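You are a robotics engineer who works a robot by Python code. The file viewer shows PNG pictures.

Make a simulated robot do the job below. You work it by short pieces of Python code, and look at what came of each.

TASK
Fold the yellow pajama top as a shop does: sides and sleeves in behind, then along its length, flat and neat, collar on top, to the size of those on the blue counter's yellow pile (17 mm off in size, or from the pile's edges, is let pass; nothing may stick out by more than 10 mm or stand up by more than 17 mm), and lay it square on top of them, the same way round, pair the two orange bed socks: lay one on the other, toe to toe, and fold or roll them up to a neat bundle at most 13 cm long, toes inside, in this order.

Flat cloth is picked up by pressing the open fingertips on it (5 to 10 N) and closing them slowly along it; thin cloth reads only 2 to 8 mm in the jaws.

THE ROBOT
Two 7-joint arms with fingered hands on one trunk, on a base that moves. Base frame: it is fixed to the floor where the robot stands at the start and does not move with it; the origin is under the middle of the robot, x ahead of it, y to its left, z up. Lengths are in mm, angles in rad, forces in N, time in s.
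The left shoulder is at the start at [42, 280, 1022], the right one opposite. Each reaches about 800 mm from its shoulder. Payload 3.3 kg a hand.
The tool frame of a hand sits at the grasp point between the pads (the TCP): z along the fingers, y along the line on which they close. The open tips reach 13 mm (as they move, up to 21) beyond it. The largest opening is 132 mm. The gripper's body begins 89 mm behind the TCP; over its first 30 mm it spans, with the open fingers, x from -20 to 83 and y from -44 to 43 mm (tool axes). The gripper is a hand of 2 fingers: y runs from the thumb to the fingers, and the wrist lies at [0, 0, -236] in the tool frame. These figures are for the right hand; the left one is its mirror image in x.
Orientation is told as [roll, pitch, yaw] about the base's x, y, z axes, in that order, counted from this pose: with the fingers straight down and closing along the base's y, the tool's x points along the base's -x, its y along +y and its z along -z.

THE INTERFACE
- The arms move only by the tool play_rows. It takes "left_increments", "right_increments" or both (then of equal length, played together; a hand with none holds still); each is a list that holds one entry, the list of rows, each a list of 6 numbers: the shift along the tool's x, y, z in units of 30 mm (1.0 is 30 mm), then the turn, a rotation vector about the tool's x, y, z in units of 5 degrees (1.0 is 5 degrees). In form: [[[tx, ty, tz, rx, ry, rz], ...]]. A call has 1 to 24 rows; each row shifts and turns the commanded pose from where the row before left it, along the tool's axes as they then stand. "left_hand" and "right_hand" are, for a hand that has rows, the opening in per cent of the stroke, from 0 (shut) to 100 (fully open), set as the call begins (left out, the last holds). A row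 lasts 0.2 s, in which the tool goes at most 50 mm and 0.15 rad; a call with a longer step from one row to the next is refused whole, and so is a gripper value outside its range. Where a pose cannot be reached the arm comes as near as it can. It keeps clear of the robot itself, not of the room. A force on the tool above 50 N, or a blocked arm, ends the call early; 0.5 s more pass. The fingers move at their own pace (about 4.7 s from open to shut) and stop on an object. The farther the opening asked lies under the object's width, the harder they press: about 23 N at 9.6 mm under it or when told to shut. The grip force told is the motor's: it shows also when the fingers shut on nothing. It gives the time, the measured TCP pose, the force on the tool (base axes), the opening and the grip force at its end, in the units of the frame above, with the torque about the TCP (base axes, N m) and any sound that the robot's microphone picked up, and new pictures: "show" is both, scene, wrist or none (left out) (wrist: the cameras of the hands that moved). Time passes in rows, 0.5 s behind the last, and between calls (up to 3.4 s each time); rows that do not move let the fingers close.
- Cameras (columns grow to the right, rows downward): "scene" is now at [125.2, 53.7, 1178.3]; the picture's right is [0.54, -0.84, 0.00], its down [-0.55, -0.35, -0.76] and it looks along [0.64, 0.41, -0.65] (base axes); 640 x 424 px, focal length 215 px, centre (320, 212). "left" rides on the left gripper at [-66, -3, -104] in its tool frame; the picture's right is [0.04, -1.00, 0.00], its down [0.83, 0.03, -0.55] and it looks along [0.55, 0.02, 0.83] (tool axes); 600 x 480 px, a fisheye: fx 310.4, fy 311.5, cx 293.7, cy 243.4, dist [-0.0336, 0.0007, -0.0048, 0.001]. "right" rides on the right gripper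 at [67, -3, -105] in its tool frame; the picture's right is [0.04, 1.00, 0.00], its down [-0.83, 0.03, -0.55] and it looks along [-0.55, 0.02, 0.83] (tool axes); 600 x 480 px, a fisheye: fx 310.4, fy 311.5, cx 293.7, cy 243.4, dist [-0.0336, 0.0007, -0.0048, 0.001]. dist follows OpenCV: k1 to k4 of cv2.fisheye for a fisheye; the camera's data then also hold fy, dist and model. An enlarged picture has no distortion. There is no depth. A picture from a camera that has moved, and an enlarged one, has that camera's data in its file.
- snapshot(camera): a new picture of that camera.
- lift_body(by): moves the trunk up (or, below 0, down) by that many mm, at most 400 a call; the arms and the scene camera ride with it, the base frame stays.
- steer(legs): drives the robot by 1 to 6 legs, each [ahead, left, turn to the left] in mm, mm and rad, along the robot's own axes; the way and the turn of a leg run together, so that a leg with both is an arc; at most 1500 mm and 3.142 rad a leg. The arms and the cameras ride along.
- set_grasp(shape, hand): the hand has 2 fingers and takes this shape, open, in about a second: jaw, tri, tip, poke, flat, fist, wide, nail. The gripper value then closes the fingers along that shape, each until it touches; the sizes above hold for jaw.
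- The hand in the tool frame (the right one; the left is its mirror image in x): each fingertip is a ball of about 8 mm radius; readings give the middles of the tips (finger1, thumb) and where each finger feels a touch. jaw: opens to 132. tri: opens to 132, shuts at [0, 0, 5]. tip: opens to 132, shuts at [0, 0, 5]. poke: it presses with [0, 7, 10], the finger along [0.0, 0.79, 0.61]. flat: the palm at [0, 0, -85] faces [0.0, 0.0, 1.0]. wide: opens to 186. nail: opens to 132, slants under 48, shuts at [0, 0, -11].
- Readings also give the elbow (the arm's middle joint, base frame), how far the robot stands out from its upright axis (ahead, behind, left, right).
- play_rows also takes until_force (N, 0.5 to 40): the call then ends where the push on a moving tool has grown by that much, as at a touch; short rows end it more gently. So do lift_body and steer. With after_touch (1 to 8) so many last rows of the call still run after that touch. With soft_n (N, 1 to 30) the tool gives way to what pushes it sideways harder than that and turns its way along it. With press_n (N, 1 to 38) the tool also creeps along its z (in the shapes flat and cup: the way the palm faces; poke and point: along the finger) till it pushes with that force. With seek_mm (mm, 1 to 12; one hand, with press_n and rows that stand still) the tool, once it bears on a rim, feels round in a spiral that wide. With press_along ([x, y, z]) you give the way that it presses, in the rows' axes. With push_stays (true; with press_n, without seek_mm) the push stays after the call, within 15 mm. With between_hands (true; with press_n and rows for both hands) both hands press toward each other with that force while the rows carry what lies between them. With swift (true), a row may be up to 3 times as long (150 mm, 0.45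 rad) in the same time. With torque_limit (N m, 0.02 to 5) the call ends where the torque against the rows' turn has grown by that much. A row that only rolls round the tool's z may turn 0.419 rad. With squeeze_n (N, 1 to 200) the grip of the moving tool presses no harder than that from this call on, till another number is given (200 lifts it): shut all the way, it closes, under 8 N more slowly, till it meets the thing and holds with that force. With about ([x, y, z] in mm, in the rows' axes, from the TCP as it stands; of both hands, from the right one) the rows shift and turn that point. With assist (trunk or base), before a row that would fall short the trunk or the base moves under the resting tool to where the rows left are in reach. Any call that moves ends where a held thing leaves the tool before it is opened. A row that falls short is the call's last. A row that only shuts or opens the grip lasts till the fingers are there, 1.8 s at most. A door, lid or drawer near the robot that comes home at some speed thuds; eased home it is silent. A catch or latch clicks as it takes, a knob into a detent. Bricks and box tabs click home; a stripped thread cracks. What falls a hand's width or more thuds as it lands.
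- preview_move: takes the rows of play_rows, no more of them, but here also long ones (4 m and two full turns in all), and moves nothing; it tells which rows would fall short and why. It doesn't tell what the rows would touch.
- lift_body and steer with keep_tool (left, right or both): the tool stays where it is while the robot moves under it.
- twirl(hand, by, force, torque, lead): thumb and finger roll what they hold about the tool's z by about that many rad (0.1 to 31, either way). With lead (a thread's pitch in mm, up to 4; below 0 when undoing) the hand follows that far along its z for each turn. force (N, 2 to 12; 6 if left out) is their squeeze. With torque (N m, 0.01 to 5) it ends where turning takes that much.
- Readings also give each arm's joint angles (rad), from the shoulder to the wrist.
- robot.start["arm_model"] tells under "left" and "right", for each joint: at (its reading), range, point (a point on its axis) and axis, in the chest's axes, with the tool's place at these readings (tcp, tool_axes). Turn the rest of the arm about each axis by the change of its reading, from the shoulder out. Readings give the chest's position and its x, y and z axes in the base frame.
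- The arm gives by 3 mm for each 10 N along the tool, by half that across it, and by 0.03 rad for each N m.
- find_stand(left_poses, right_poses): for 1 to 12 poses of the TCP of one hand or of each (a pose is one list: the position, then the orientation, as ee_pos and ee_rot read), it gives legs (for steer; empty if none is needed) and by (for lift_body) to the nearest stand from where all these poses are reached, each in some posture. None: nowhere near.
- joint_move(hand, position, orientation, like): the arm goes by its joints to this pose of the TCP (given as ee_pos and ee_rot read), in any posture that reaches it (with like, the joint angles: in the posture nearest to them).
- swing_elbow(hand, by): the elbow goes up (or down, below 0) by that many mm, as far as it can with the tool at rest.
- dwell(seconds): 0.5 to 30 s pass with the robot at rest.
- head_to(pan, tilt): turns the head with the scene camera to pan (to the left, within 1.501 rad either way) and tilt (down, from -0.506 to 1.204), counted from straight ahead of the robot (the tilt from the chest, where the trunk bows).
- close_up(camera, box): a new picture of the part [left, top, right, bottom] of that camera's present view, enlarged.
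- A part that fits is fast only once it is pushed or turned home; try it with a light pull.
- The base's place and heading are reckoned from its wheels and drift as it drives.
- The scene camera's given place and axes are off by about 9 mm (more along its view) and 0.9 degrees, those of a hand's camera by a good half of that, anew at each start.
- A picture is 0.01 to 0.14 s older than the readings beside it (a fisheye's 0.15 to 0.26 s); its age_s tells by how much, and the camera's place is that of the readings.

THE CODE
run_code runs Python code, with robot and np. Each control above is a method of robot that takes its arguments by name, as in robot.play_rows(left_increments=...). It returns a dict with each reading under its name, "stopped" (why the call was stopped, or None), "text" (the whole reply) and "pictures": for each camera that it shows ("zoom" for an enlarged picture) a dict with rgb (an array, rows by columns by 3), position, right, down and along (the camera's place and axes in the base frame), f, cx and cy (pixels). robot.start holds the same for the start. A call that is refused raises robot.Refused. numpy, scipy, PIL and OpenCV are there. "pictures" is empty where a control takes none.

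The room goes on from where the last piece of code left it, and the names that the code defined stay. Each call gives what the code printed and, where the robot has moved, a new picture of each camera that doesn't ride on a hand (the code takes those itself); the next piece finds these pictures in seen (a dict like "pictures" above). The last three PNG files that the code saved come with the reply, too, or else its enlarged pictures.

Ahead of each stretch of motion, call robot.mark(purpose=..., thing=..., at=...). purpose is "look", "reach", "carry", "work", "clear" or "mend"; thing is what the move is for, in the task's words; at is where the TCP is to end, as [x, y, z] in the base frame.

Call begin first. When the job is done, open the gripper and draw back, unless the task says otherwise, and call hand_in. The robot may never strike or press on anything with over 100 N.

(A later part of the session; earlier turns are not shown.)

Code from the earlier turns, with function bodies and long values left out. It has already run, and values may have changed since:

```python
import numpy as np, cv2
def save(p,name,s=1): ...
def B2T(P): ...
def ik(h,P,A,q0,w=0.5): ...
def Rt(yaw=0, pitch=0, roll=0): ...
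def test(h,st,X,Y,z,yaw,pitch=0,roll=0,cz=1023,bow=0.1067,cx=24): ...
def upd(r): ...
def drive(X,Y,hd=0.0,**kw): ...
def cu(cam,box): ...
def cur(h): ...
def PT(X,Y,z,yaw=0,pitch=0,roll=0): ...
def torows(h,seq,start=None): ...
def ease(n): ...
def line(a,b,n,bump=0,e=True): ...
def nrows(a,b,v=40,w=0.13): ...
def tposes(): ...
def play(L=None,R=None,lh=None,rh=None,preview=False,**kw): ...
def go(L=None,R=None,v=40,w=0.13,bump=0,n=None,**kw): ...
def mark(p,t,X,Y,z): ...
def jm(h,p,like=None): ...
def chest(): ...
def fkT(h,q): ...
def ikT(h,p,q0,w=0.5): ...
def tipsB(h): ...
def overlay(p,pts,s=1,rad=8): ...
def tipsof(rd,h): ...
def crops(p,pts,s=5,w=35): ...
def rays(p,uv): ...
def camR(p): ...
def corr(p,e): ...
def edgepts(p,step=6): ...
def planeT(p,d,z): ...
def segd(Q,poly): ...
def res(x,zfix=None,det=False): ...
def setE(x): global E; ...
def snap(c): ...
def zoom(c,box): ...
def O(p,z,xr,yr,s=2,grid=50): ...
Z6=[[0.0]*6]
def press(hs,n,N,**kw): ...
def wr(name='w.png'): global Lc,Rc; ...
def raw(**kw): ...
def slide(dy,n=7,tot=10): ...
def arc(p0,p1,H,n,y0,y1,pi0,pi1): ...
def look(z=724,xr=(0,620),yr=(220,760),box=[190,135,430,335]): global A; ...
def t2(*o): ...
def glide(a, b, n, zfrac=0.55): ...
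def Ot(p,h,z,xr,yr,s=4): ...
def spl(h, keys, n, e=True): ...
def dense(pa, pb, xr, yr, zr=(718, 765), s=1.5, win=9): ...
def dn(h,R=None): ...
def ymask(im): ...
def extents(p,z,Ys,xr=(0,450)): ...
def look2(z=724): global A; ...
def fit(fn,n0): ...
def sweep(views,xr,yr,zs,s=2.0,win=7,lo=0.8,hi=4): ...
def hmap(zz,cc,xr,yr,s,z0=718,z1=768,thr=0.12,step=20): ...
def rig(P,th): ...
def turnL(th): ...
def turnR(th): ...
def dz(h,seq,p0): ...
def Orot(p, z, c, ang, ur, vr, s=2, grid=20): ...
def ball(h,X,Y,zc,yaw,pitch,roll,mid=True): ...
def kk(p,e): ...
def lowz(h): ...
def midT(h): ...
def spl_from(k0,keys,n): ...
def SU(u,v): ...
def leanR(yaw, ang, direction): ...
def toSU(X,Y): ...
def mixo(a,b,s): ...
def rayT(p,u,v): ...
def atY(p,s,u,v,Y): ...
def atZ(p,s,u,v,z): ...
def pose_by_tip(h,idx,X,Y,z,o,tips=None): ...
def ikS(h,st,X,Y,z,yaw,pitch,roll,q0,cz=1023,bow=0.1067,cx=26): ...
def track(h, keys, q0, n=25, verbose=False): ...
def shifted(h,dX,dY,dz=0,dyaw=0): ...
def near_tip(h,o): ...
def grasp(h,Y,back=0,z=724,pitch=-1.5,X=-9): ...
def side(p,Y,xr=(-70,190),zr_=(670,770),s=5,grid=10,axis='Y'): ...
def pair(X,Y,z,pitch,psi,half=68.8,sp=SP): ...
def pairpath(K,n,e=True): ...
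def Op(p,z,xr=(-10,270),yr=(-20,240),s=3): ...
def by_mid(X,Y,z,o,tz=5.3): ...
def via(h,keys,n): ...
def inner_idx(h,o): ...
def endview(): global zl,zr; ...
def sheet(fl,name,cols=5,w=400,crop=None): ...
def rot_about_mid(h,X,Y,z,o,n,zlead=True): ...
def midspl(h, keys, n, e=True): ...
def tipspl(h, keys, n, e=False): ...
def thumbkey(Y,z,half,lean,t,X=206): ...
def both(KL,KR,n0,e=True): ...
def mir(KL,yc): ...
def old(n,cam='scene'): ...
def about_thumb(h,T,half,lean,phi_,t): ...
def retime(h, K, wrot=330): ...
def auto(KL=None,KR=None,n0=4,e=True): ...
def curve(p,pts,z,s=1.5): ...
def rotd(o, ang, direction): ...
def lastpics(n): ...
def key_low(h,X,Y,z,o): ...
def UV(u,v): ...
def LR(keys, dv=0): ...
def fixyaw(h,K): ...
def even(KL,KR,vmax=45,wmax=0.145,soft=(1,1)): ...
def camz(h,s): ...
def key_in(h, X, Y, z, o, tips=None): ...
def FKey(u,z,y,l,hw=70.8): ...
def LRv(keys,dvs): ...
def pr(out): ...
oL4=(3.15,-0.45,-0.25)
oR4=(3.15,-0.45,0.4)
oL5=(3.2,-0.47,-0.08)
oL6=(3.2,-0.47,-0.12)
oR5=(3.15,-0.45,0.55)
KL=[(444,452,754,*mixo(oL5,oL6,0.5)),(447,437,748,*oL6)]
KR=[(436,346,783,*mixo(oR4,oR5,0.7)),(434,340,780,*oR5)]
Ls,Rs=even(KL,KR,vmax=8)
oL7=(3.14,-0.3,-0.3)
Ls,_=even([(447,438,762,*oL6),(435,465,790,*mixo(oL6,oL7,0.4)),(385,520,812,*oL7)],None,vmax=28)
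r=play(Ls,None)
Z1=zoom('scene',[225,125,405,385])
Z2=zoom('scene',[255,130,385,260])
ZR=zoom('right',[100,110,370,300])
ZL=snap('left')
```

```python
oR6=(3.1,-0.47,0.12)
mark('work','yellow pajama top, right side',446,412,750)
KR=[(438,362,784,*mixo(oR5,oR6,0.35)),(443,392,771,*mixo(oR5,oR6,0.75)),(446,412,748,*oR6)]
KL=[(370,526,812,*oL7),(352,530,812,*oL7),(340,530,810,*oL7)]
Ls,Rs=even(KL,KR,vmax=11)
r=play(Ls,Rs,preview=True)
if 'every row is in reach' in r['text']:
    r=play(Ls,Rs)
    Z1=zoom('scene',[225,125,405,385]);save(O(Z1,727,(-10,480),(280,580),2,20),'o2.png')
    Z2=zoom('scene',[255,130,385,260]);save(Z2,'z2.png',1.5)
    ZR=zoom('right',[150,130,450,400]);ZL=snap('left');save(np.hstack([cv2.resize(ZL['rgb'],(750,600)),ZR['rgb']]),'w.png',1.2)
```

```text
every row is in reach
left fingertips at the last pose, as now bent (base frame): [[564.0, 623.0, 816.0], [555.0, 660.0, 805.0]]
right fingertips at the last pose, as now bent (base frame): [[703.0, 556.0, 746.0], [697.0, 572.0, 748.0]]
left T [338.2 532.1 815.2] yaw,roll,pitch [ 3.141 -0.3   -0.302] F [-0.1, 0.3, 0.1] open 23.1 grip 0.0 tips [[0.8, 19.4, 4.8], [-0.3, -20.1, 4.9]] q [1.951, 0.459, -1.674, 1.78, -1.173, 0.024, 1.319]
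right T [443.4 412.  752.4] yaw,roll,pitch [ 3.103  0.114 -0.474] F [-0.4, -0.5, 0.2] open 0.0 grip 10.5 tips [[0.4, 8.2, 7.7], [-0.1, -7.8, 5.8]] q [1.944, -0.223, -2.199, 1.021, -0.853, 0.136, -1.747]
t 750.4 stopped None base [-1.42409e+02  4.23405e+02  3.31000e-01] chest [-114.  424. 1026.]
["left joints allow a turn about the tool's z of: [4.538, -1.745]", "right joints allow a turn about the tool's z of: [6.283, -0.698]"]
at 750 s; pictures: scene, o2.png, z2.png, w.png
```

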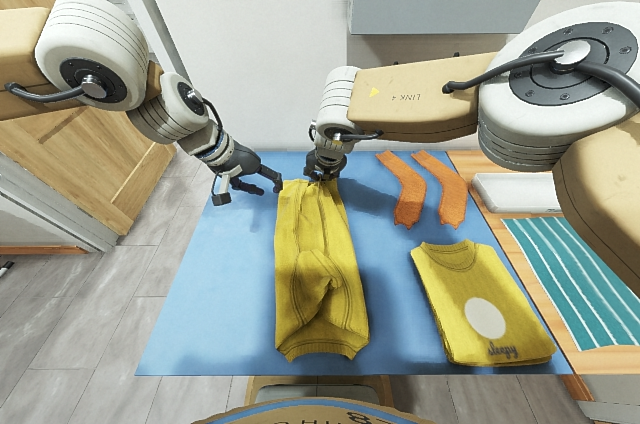

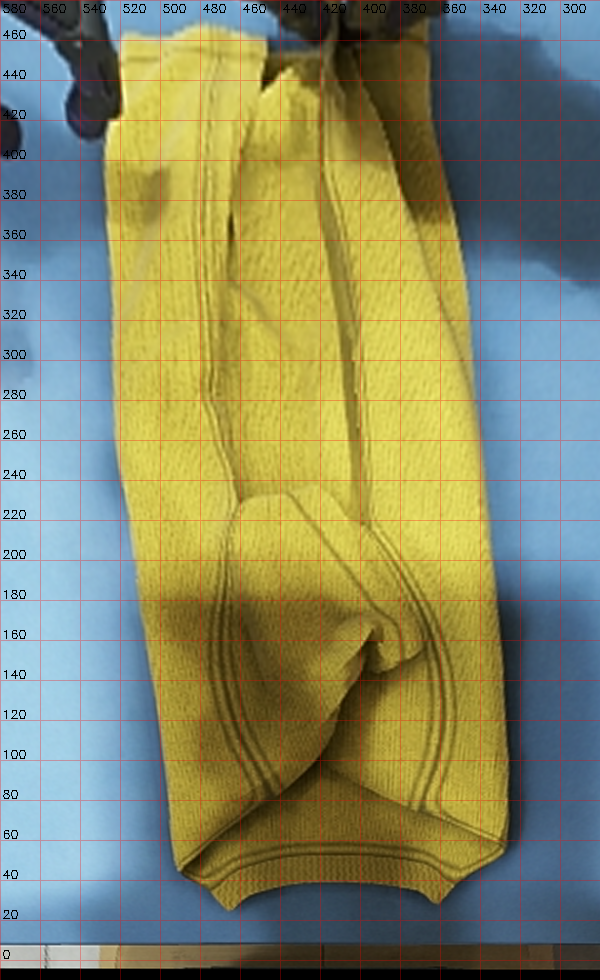

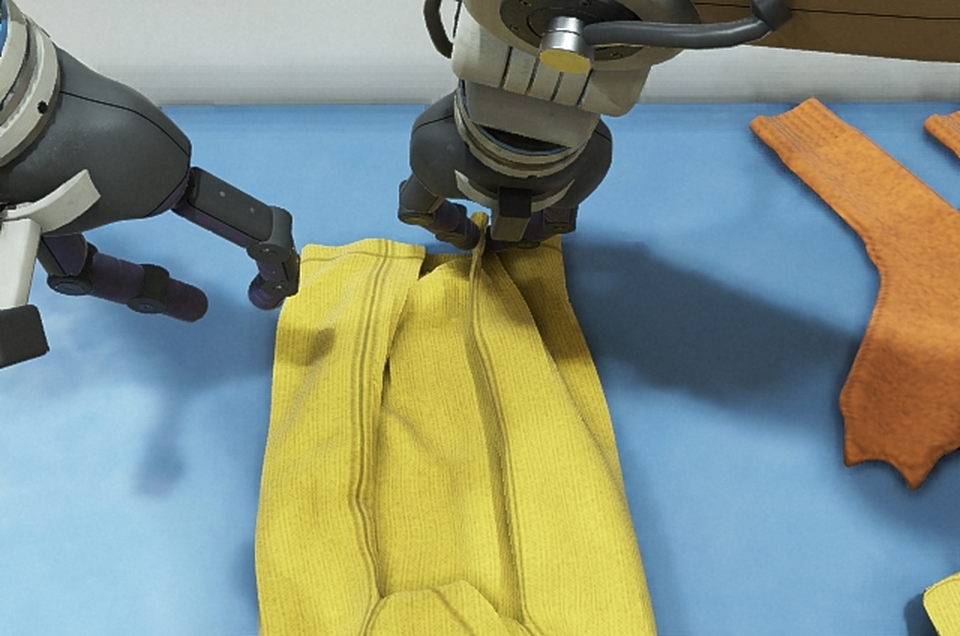

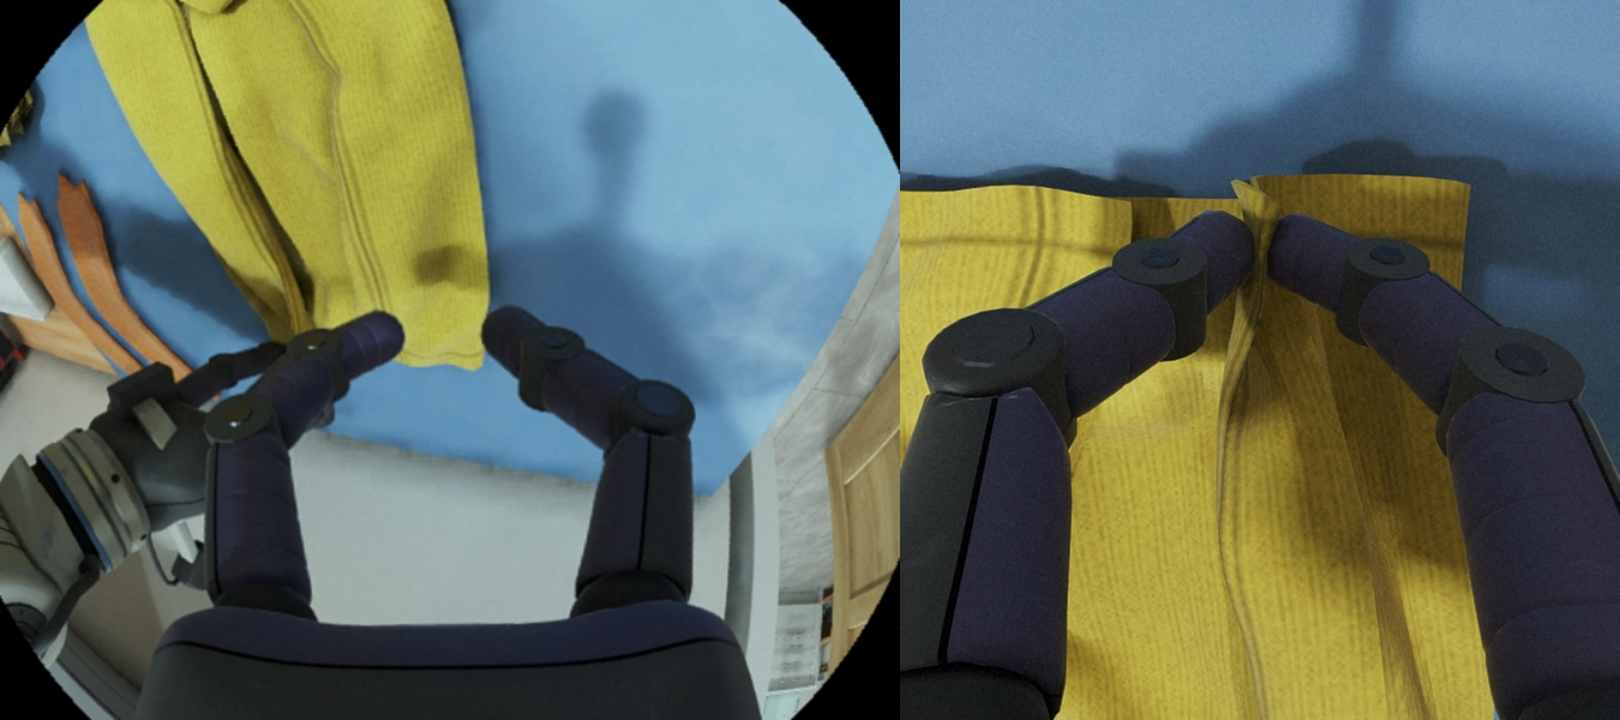

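```python
r=play(None,[by_mid(446,417,744,oR6),by_mid(446,418,739,oR6)])
mark('clear','yellow pajama top, right side',380,330,815)
r=raw(right_increments=[Z6*2],right_hand=14)
oR7=(3.0,-0.3,0.3)
_,Rs=even(None,[(446,417,762,*oR6),(432,390,792,*mixo(oR6,oR7,0.4)),(385,335,815,*oR7)],vmax=28)
r=play(None,Rs)
Z1=zoom('scene',[225,125,405,385]);save(O(Z1,727,(-10,480),(280,580),2,20),'o2.png')
Z2=zoom('scene',[255,150,385,280]);save(Z2,'z2.png',1.5)
wr()
```

```text
left T [338.2 532.2 815.2] yaw,roll,pitch [ 3.141 -0.3   -0.302] F [-0.1, 0.3, 0.1] open 23.1 grip 0.1 tips [[0.8, 19.4, 4.8], [-0.3, -20.1, 4.9]] q [1.951, 0.459, -1.674, 1.78, -1.173, 0.024, 1.318]
right T [443.8 415.3 743.4] yaw,roll,pitch [ 3.099  0.121 -0.476] F [-0.6, -0.5, 0.8] open 0.0 grip 10.1 tips [[0.4, 8.2, 7.7], [-0.1, -7.8, 5.8]] q [1.92, -0.232, -2.204, 1.004, -0.838, 0.126, -1.747]
t 751.8 stopped None base [-1.42409e+02  4.23405e+02  3.31000e-01] chest [-114.  424. 1026.]
["right joints allow a turn about the tool's z of: [6.283, -0.698]"]
left T [338.2 532.2 815.2] yaw,roll,pitch [ 3.141 -0.3   -0.302] F [-0.1, 0.3, 0.1] open 23.1 grip 0.0 tips [[0.8, 19.4, 4.8], [-0.3, -20.1, 4.9]] q [1.951, 0.459, -1.674, 1.78, -1.173, 0.024, 1.319]
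right T [443.6 415.5 743.3] yaw,roll,pitch [ 3.099  0.121 -0.474] F [-0.4, -0.5, 0.3] open 19.2 grip 0.1 tips [[-0.4, 17.4, 5.3], [0.4, -18.0, 4.8]] q [1.92, -0.232, -2.206, 1.002, -0.838, 0.127, -1.747]
t 753.0 stopped None base [-1.42409e+02  4.23405e+02  3.31000e-01] chest [-114.  424. 1026.]
[]
left T [338.2 531.5 815.3] yaw,roll,pitch [ 3.141 -0.298 -0.302] F [-0.1, 0.2, 0.0] open 23.1 grip 0.0 tips [[0.8, 19.4, 4.8], [-0.3, -20.1, 4.9]] q [1.95, 0.459, -1.676, 1.778, -1.173, 0.024, 1.318]
right T [383.4 332.7 820.2] yaw,roll,pitch [ 3.001  0.302 -0.295] F [-0.5, -0.4, 0.3] open 19.2 grip 0.0 tips [[-0.4, 17.4, 5.3], [0.4, -18.0, 4.8]] q [2.094, 0.286, -1.97, 1.515, -0.92, 0.23, -1.721]
t 755.2 stopped None base [-1.42409e+02  4.23405e+02  3.31000e-01] chest [-115.  423. 1026.]
["right joints allow a turn about the tool's z of: [4.887, -1.571]"]
at 755 s; pictures: scene, o2.png, z2.png, w.png
```

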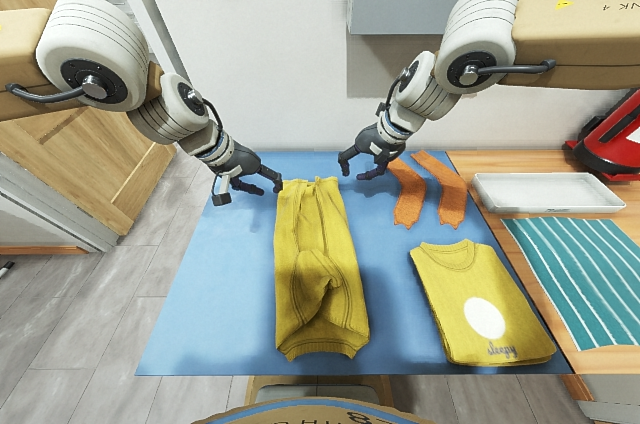

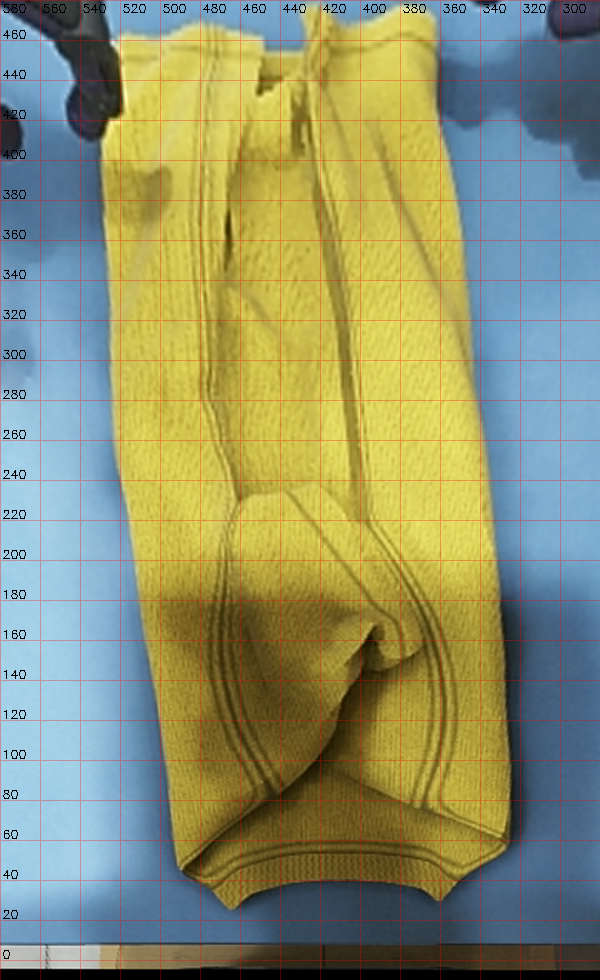

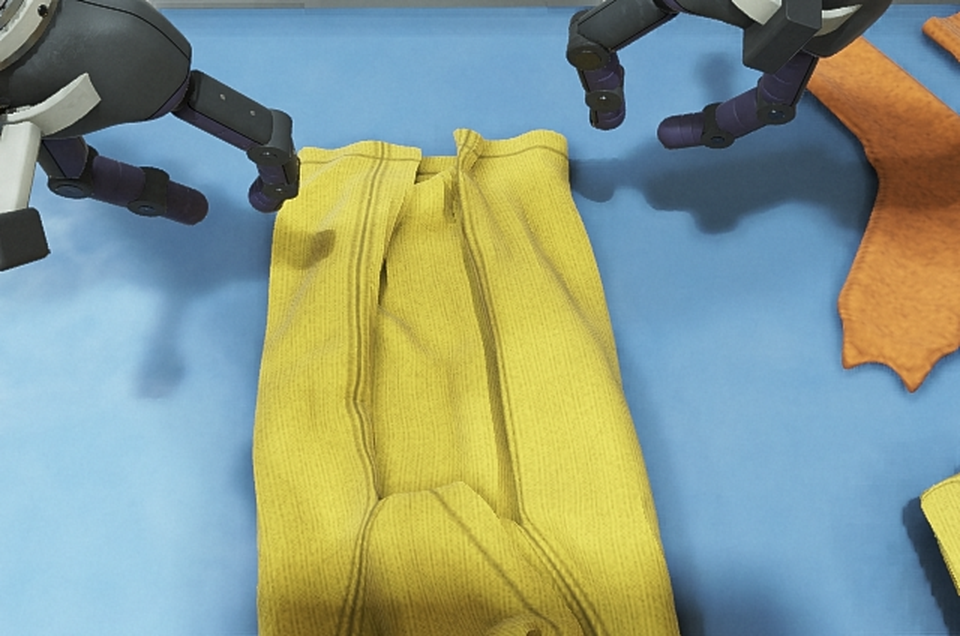

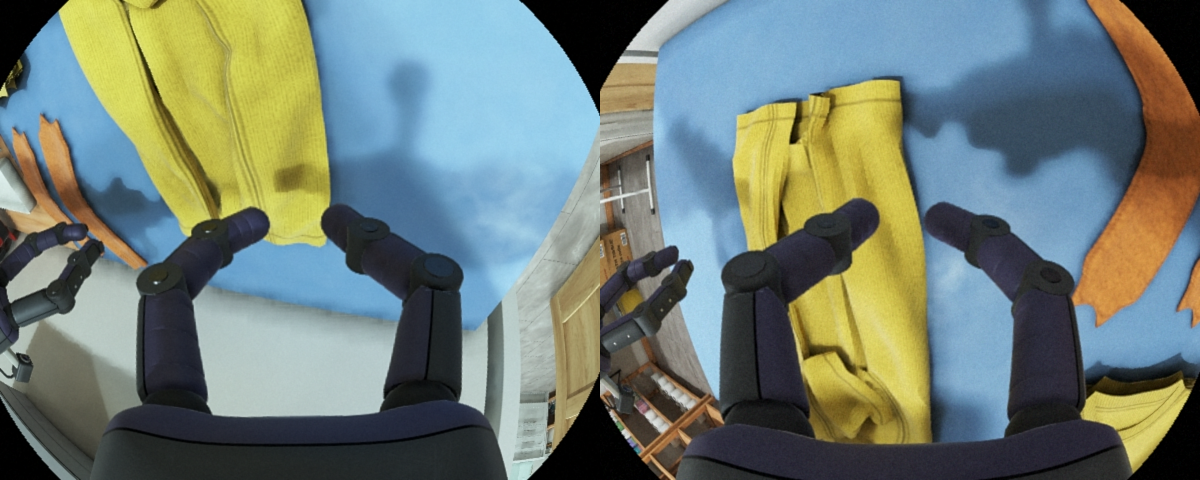

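```python
Zs=zoom('scene',[285,235,365,335]);save(Zs,'zs.png',1.6)
ZR=zoom('right',[170,330,330,450]);save(ZR,'zr.png',1.5)
ZR2=zoom('right',[125,60,315,200]);save(ZR2,'zr2.png',1.5)
```

```text
at 755 s; pictures: zs.png, zr.png, zr2.png
```

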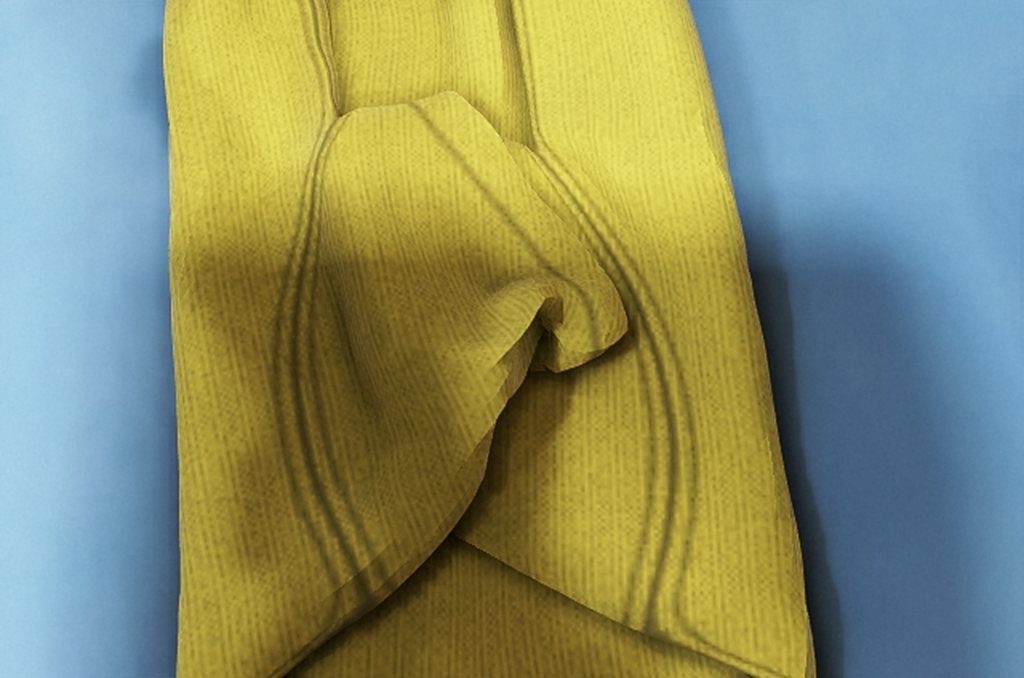

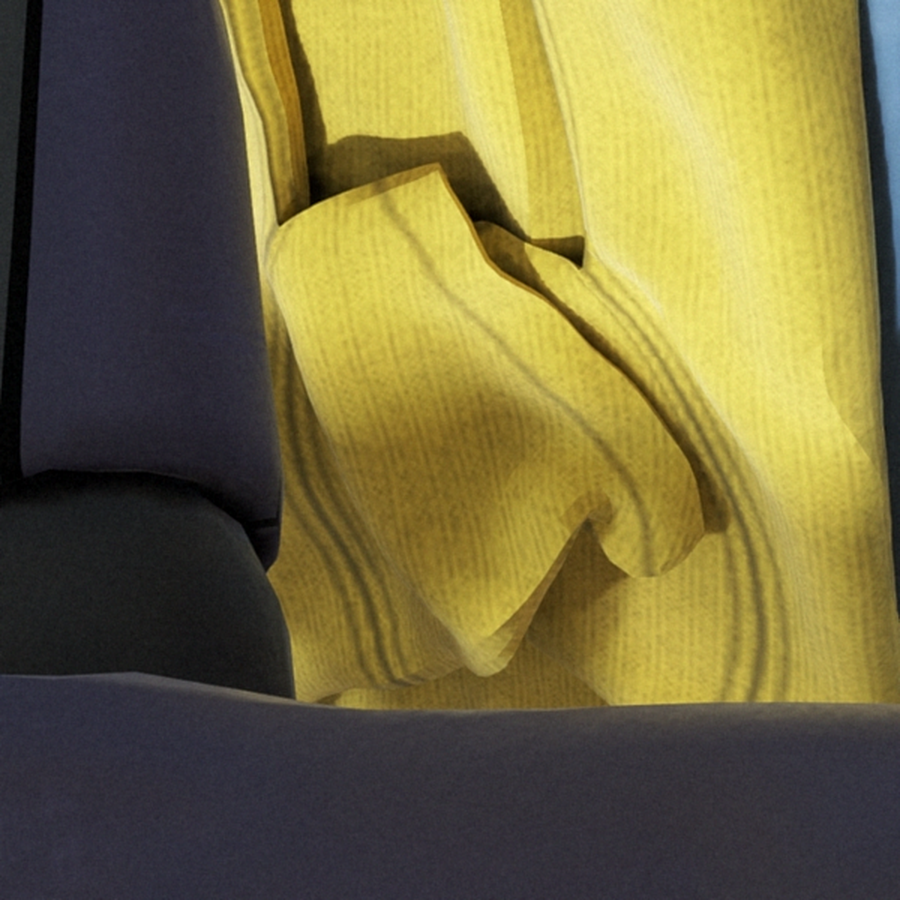

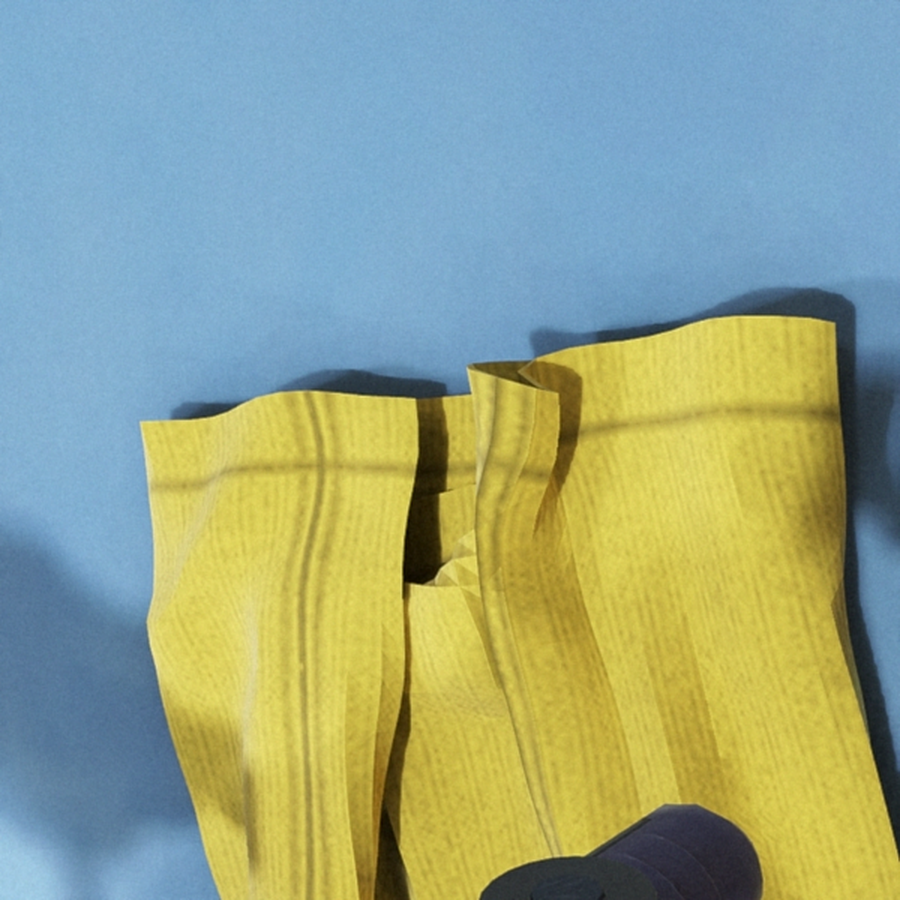

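```python
for nm,a,b in[('cuffcorner',(452,92),(440,168)),('underarmL',(342,115),(280,226)),('underarmR',(533,147),(585,266)),('peak',(548,297),(590,515)),('swirlend',(560,372),(650,577)),('swirlright',(628,325),(703,530)),('cuffline far',(412,102),(383,187)),('shoulder seam',(370,590),(400,683))]:
    print(nm,t2((Zs,1.6,*a),(ZR,1.5,*b)))
for nm,a,b in[('hemL',(303,150),(141,421)),('hemR',(568,138),(836,322)),('Linner',(421,150),(416,398)),('Rtip',(455,130),(468,365))]:
    print(nm,t2((Z2,1.5,*a),(ZR2,1.5,*b)))
```

```text
cuffcorner (array([234.4, 423.5, 734.6]), array([1.6, 1.6]))
underarmL (array([220.4, 457.4, 744.7]), array([0.5, 0.5]))
underarmR (array([215.3, 395.6, 731.1]), array([0., 0.]))
peak (array([161.8, 392.6, 741.3]), array([0.3, 0.3]))
swirlend (array([141. , 386. , 734.3]), array([3.9, 3.9]))
swirlright (array([156.4, 369.6, 733.3]), array([0.8, 0.8]))
cuffline far (array([229.1, 436.1, 737.3]), array([1.1, 1.1]))
shoulder seam (array([ 84.8, 444.5, 736.8]), array([2., 2.]))
hemL (array([455.8, 517.9, 731.2]), array([0.7, 0.7]))
hemR (array([461.9, 361. , 733.6]), array([0.3, 0.3]))
Linner (array([456. , 448.2, 730.5]), array([0.7, 0.7]))
Rtip (array([458.3, 427.5, 743.6]), array([0.2, 0.2]))
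at 755 s; pictures: none, as the robot has not moved
```

```python
oC=(1.62,0.05,0.25)
mark('reach','yellow pajama top, left sleeve',227,434,740)
KR=[(310,385,800,*mixo(oR7,oC,0.5)),(240,428,772,*mixo(oR7,oC,0.92)),(227,435,748,*oC)]
_,Rs=even(None,KR,vmax=32)
r=play(None,Rs,preview=True)
if 'every row is in reach' in r['text']:
    r=play(None,Rs,rh=20)
    print([B2T(t).round(1) for t in tipsB('right')])
    Zs=zoom('scene',[285,215,365,315]);ZR=zoom('right',[170,130,430,390])
    save(np.hstack([cv2.resize(Zs['rgb'],(905,600)),ZR['rgb']]),'w.png')
    save(Ot(ZR,'right',735,(170,290),(380,500),5),'o.png')
```

```text
every row is in reach
right fingertips at the last pose, as now bent (base frame): [[470.0, 508.0, 749.0], [502.0, 521.0, 747.0]]
left T [338.2 532.  815.2] yaw,roll,pitch [ 3.141 -0.3   -0.302] F [-0.1, 0.4, 0.0] open 23.1 grip 0.0 tips [[0.8, 19.4, 4.8], [-0.3, -20.1, 4.9]] q [1.95, 0.459, -1.676, 1.778, -1.173, 0.024, 1.318]
right T [227.4 435.1 752.3] yaw,roll,pitch [1.623 0.251 0.054] F [-0.5, -0.3, 0.2] open 26.7 grip 0.1 tips [[-0.2, 21.0, 6.0], [0.1, -21.8, 5.3]] q [1.803, 0.026, -1.641, 1.567, -1.251, 0.182, -0.04]
t 758.0 stopped None base [-1.42409e+02  4.23405e+02  3.31000e-01] chest [-115.  423. 1026.]
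["right joints allow a turn about the tool's z of: [3.142, -3.316]"]
[array([206.1, 435.7, 747.4]), array([248.8, 437.4, 746.3])]
at 758 s; pictures: scene, w.png, o.png
```

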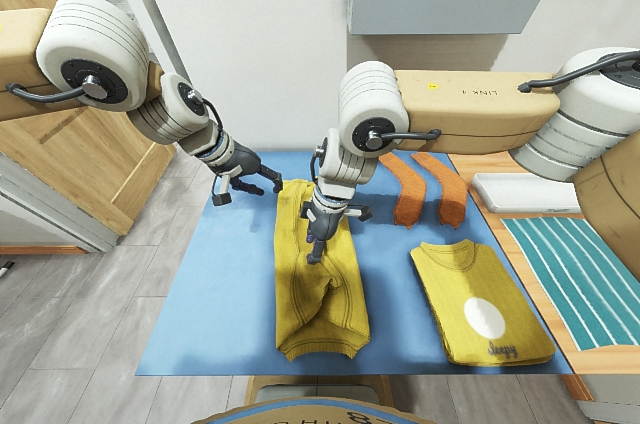

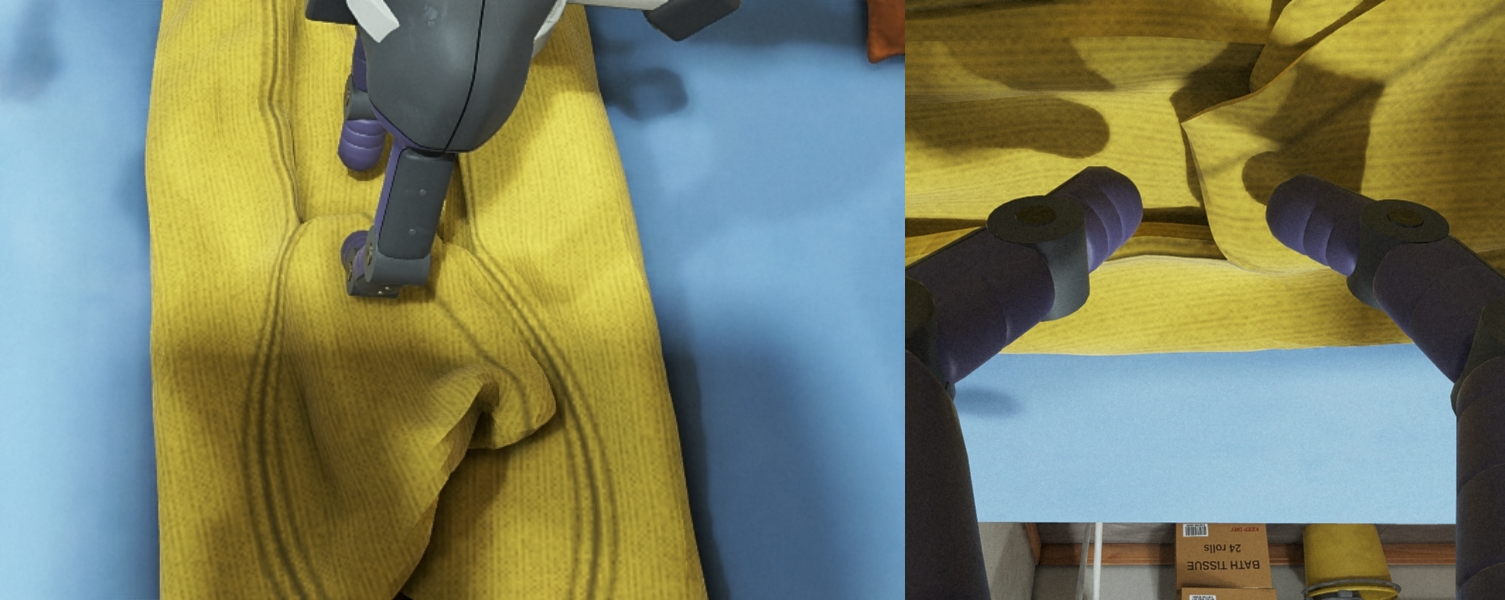

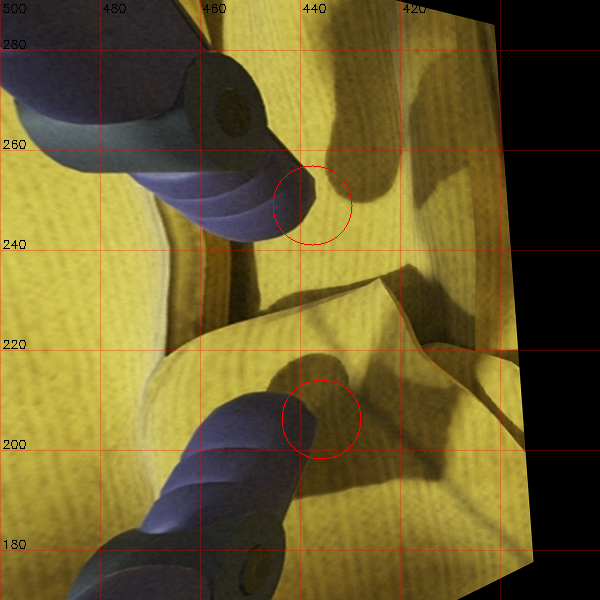

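```python
r=play(None,[by_mid(225,435,741,oC),by_mid(224.5,435,736,oC)])
r=raw(right_increments=slide(6,4,7),right_hand=0)
Zs=zoom('scene',[285,215,365,315]);ZR=zoom('right',[170,130,430,390])
save(np.hstack([cv2.resize(Zs['rgb'],(905,600)),ZR['rgb']]),'w.png')
```

```text
left T [338.1 532.  815.2] yaw,roll,pitch [ 3.141 -0.3   -0.302] F [-0.1, 0.3, 0.1] open 23.1 grip 0.0 tips [[0.8, 19.4, 4.8], [-0.3, -20.1, 4.9]] q [1.95, 0.459, -1.676, 1.778, -1.173, 0.024, 1.318]
right T [225.3 433.2 741.3] yaw,roll,pitch [1.616 0.249 0.045] F [-0.6, -0.2, 0.6] open 26.7 grip 0.0 tips [[-0.2, 21.0, 6.0], [0.1, -21.8, 5.3]] q [1.778, 0.033, -1.653, 1.59, -1.239, 0.145, -0.026]
t 759.0 stopped None base [-1.42409e+02  4.23405e+02  3.31000e-01] chest [-115.  423. 1026.]
["right joints allow a turn about the tool's z of: [3.142, -3.316]"]
left T [338.3 532.1 815.2] yaw,roll,pitch [ 3.141 -0.3   -0.302] F [-0.1, 0.6, 0.0] open 23.1 grip 0.0 tips [[0.8, 19.4, 4.8], [-0.3, -20.1, 4.9]] q [1.95, 0.459, -1.676, 1.778, -1.173, 0.024, 1.318]
right T [219.6 432.8 741.8] yaw,roll,pitch [1.616 0.249 0.045] F [-0.5, -0.4, 0.4] open 0.0 grip 23.0 tips [[0.7, 7.4, 5.9], [0.4, -3.0, 5.4]] q [1.777, 0.038, -1.644, 1.618, -1.243, 0.134, -0.003]
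t 760.9 stopped None base [-1.42409e+02  4.23405e+02  3.31000e-01] chest [-115.  423. 1026.]
[]
at 761 s; pictures: scene, w.png
```

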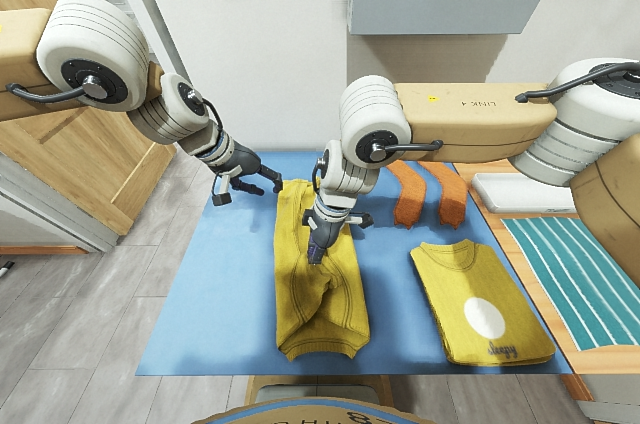

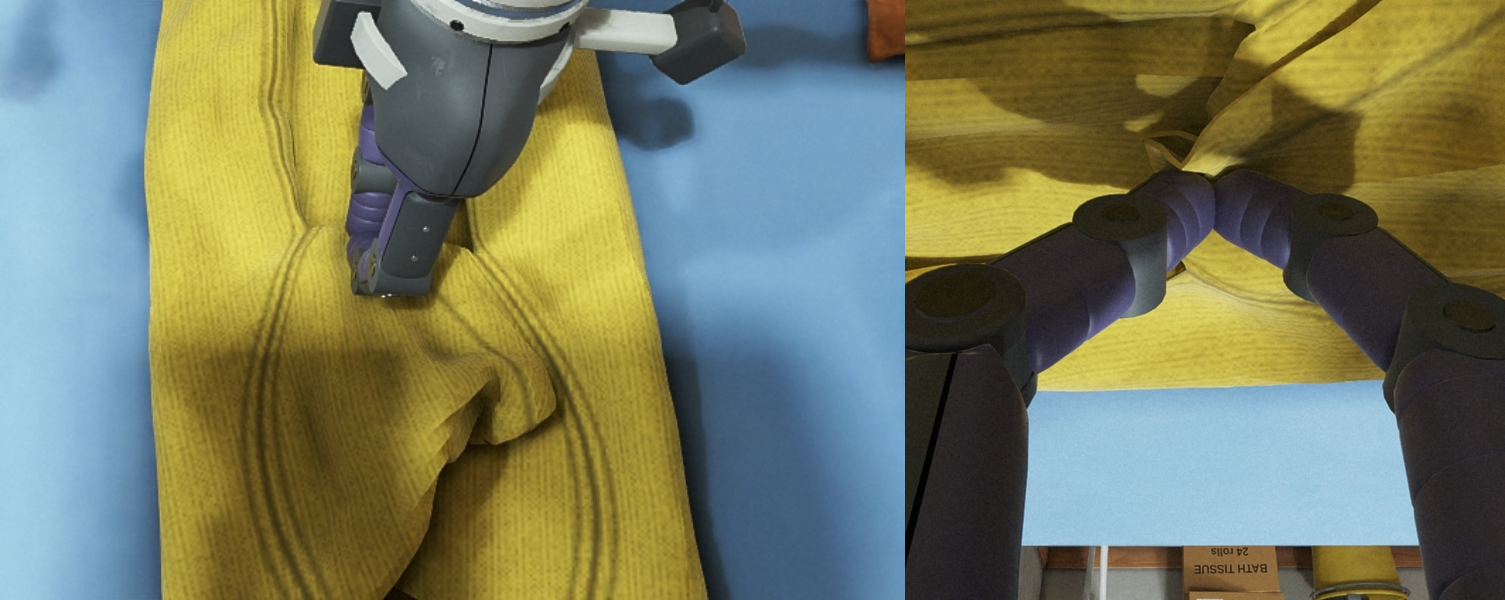

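```python
mark('work','yellow pajama top, left sleeve',222,405,742)
r=play(None,[by_mid(220,y,736.5,oC) for y in(431,425,418,412,407)])
Z1=zoom('scene',[225,125,405,385]);save(O(Z1,727,(-10,480),(280,580),2,20),'o2.png')
Zs=zoom('scene',[285,215,365,315]);ZR=zoom('right',[170,130,430,390])
save(np.hstack([cv2.resize(Zs['rgb'],(905,600)),ZR['rgb']]),'w.png')
```

```text
left T [338.3 531.8 815.5] yaw,roll,pitch [ 3.141 -0.3   -0.304] F [-0.2, 0.2, 0.0] open 23.1 grip 0.1 tips [[0.8, 19.4, 4.8], [-0.3, -20.1, 4.9]] q [1.955, 0.459, -1.674, 1.778, -1.175, 0.028, 1.319]
right T [220.3 405.6 741.8] yaw,roll,pitch [1.624 0.249 0.047] F [-0.7, -0.4, 0.4] open 0.0 grip 23.1 tips [[0.7, 7.4, 5.9], [0.4, -3.0, 5.4]] q [1.796, 0.129, -1.665, 1.71, -1.223, 0.145, -0.009]
t 762.3 stopped None base [-1.42409e+02  4.23405e+02  3.31000e-01] chest [-114.  423. 1024.]
["right joints allow a turn about the tool's z of: [2.967, -3.316]"]
at 763 s; pictures: scene, o2.png, w.png
```

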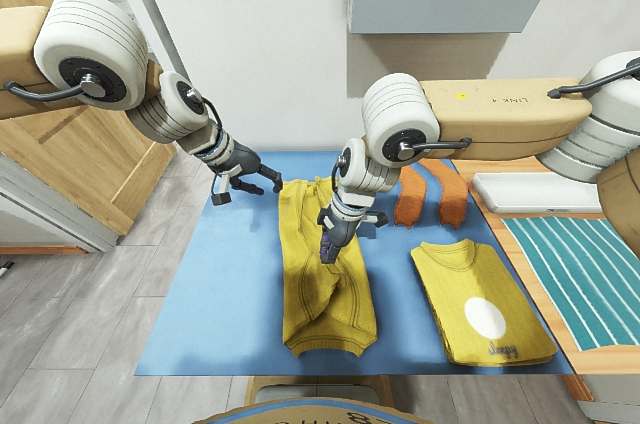

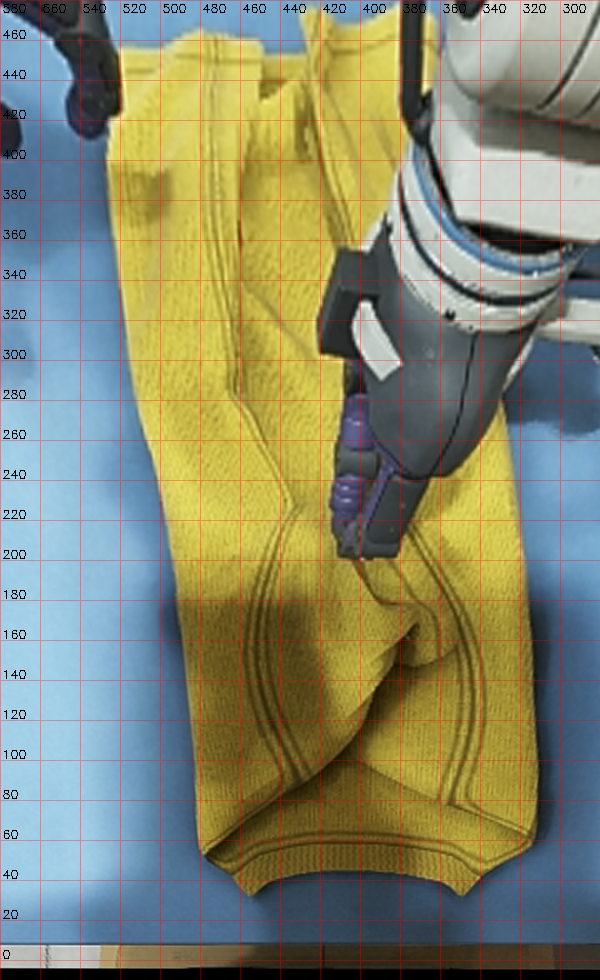

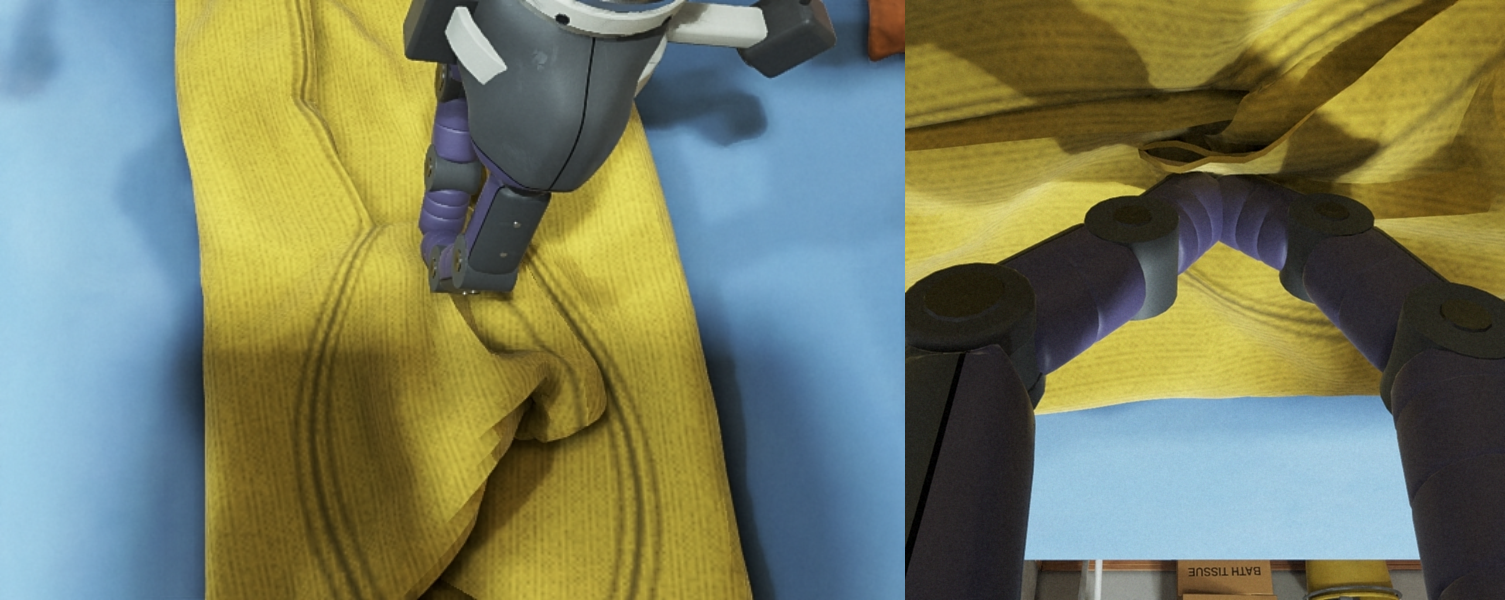

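```python
mark('clear','yellow pajama top, left sleeve',300,290,810)
r=play(None,[by_mid(220,406,738,oC),by_mid(220,406,744,oC)],rh=8)
oR8=(2.3,-0.15,0.35);oS=(3.2,-0.15,-0.2)
KR=[(222,400,770,*oC),(255,345,800,*mixo(oC,oR8,0.5)),(310,290,810,*oR8)]
KL=[(336,528,812,*oL7),(325,505,790,*mixo(oL7,oS,0.5)),(312,482,760,*oS)]
Ls,Rs=even(KL,KR,vmax=28)
r=play(Ls,Rs,lh=0,rh=15)
Z1=zoom('scene',[225,125,405,385]);ZL=zoom('left',[130,30,470,370]);a=O(Z1,727,(-10,480),(280,580),2,20)
save(a,'o2.png');save(ZL,'zl.png',1.4)
wr()
```

```text
left T [338.2 531.9 815.3] yaw,roll,pitch [ 3.141 -0.298 -0.302] F [-0.2, 0.4, 0.1] open 23.1 grip 0.0 tips [[0.8, 19.4, 4.8], [-0.3, -20.1, 4.9]] q [1.957, 0.459, -1.672, 1.778, -1.176, 0.028, 1.319]
right T [220.1 404.7 748.6] yaw,roll,pitch [1.614 0.248 0.054] F [-1.0, -0.2, -0.2] open 10.5 grip 0.0 tips [[0.0, 11.6, 5.8], [0.2, -13.0, 4.0]] q [1.836, 0.131, -1.686, 1.716, -1.201, 0.187, 0.014]
t 763.5 stopped None base [-1.42409e+02  4.23405e+02  3.31000e-01] chest [-114.  423. 1024.]
["right joints allow a turn about the tool's z of: [2.967, -3.316]"]
left T [310.3 482.9 765.3] yaw,roll,pitch [-3.087 -0.2   -0.147] F [0.3, 0.2, 0.6] open 0.0 grip 2.8 tips [[-0.6, 7.0, 5.0], [0.4, -6.2, 3.8]] q [1.878, 0.199, -1.707, 1.583, -1.246, 0.084, 1.456]
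right T [308.9 288.2 815. ] yaw,roll,pitch [ 2.296  0.352 -0.152] F [-0.7, -0.8, 0.3] open 21.3 grip 0.1 tips [[-0.1, 18.1, 4.8], [0.6, -18.1, 3.5]] q [1.995, 0.555, -1.726, 1.796, -1.133, 0.229, -1.004]
t 766.3 stopped None base [-1.42409e+02  4.23405e+02  3.31000e-01] chest [-114.  422. 1024.]
["left joints allow a turn about the tool's z of: [4.887, -1.571]", "right joints allow a turn about the tool's z of: [4.014, -2.094]"]
at 766 s; pictures: scene, o2.png, zl.png, w.png
```

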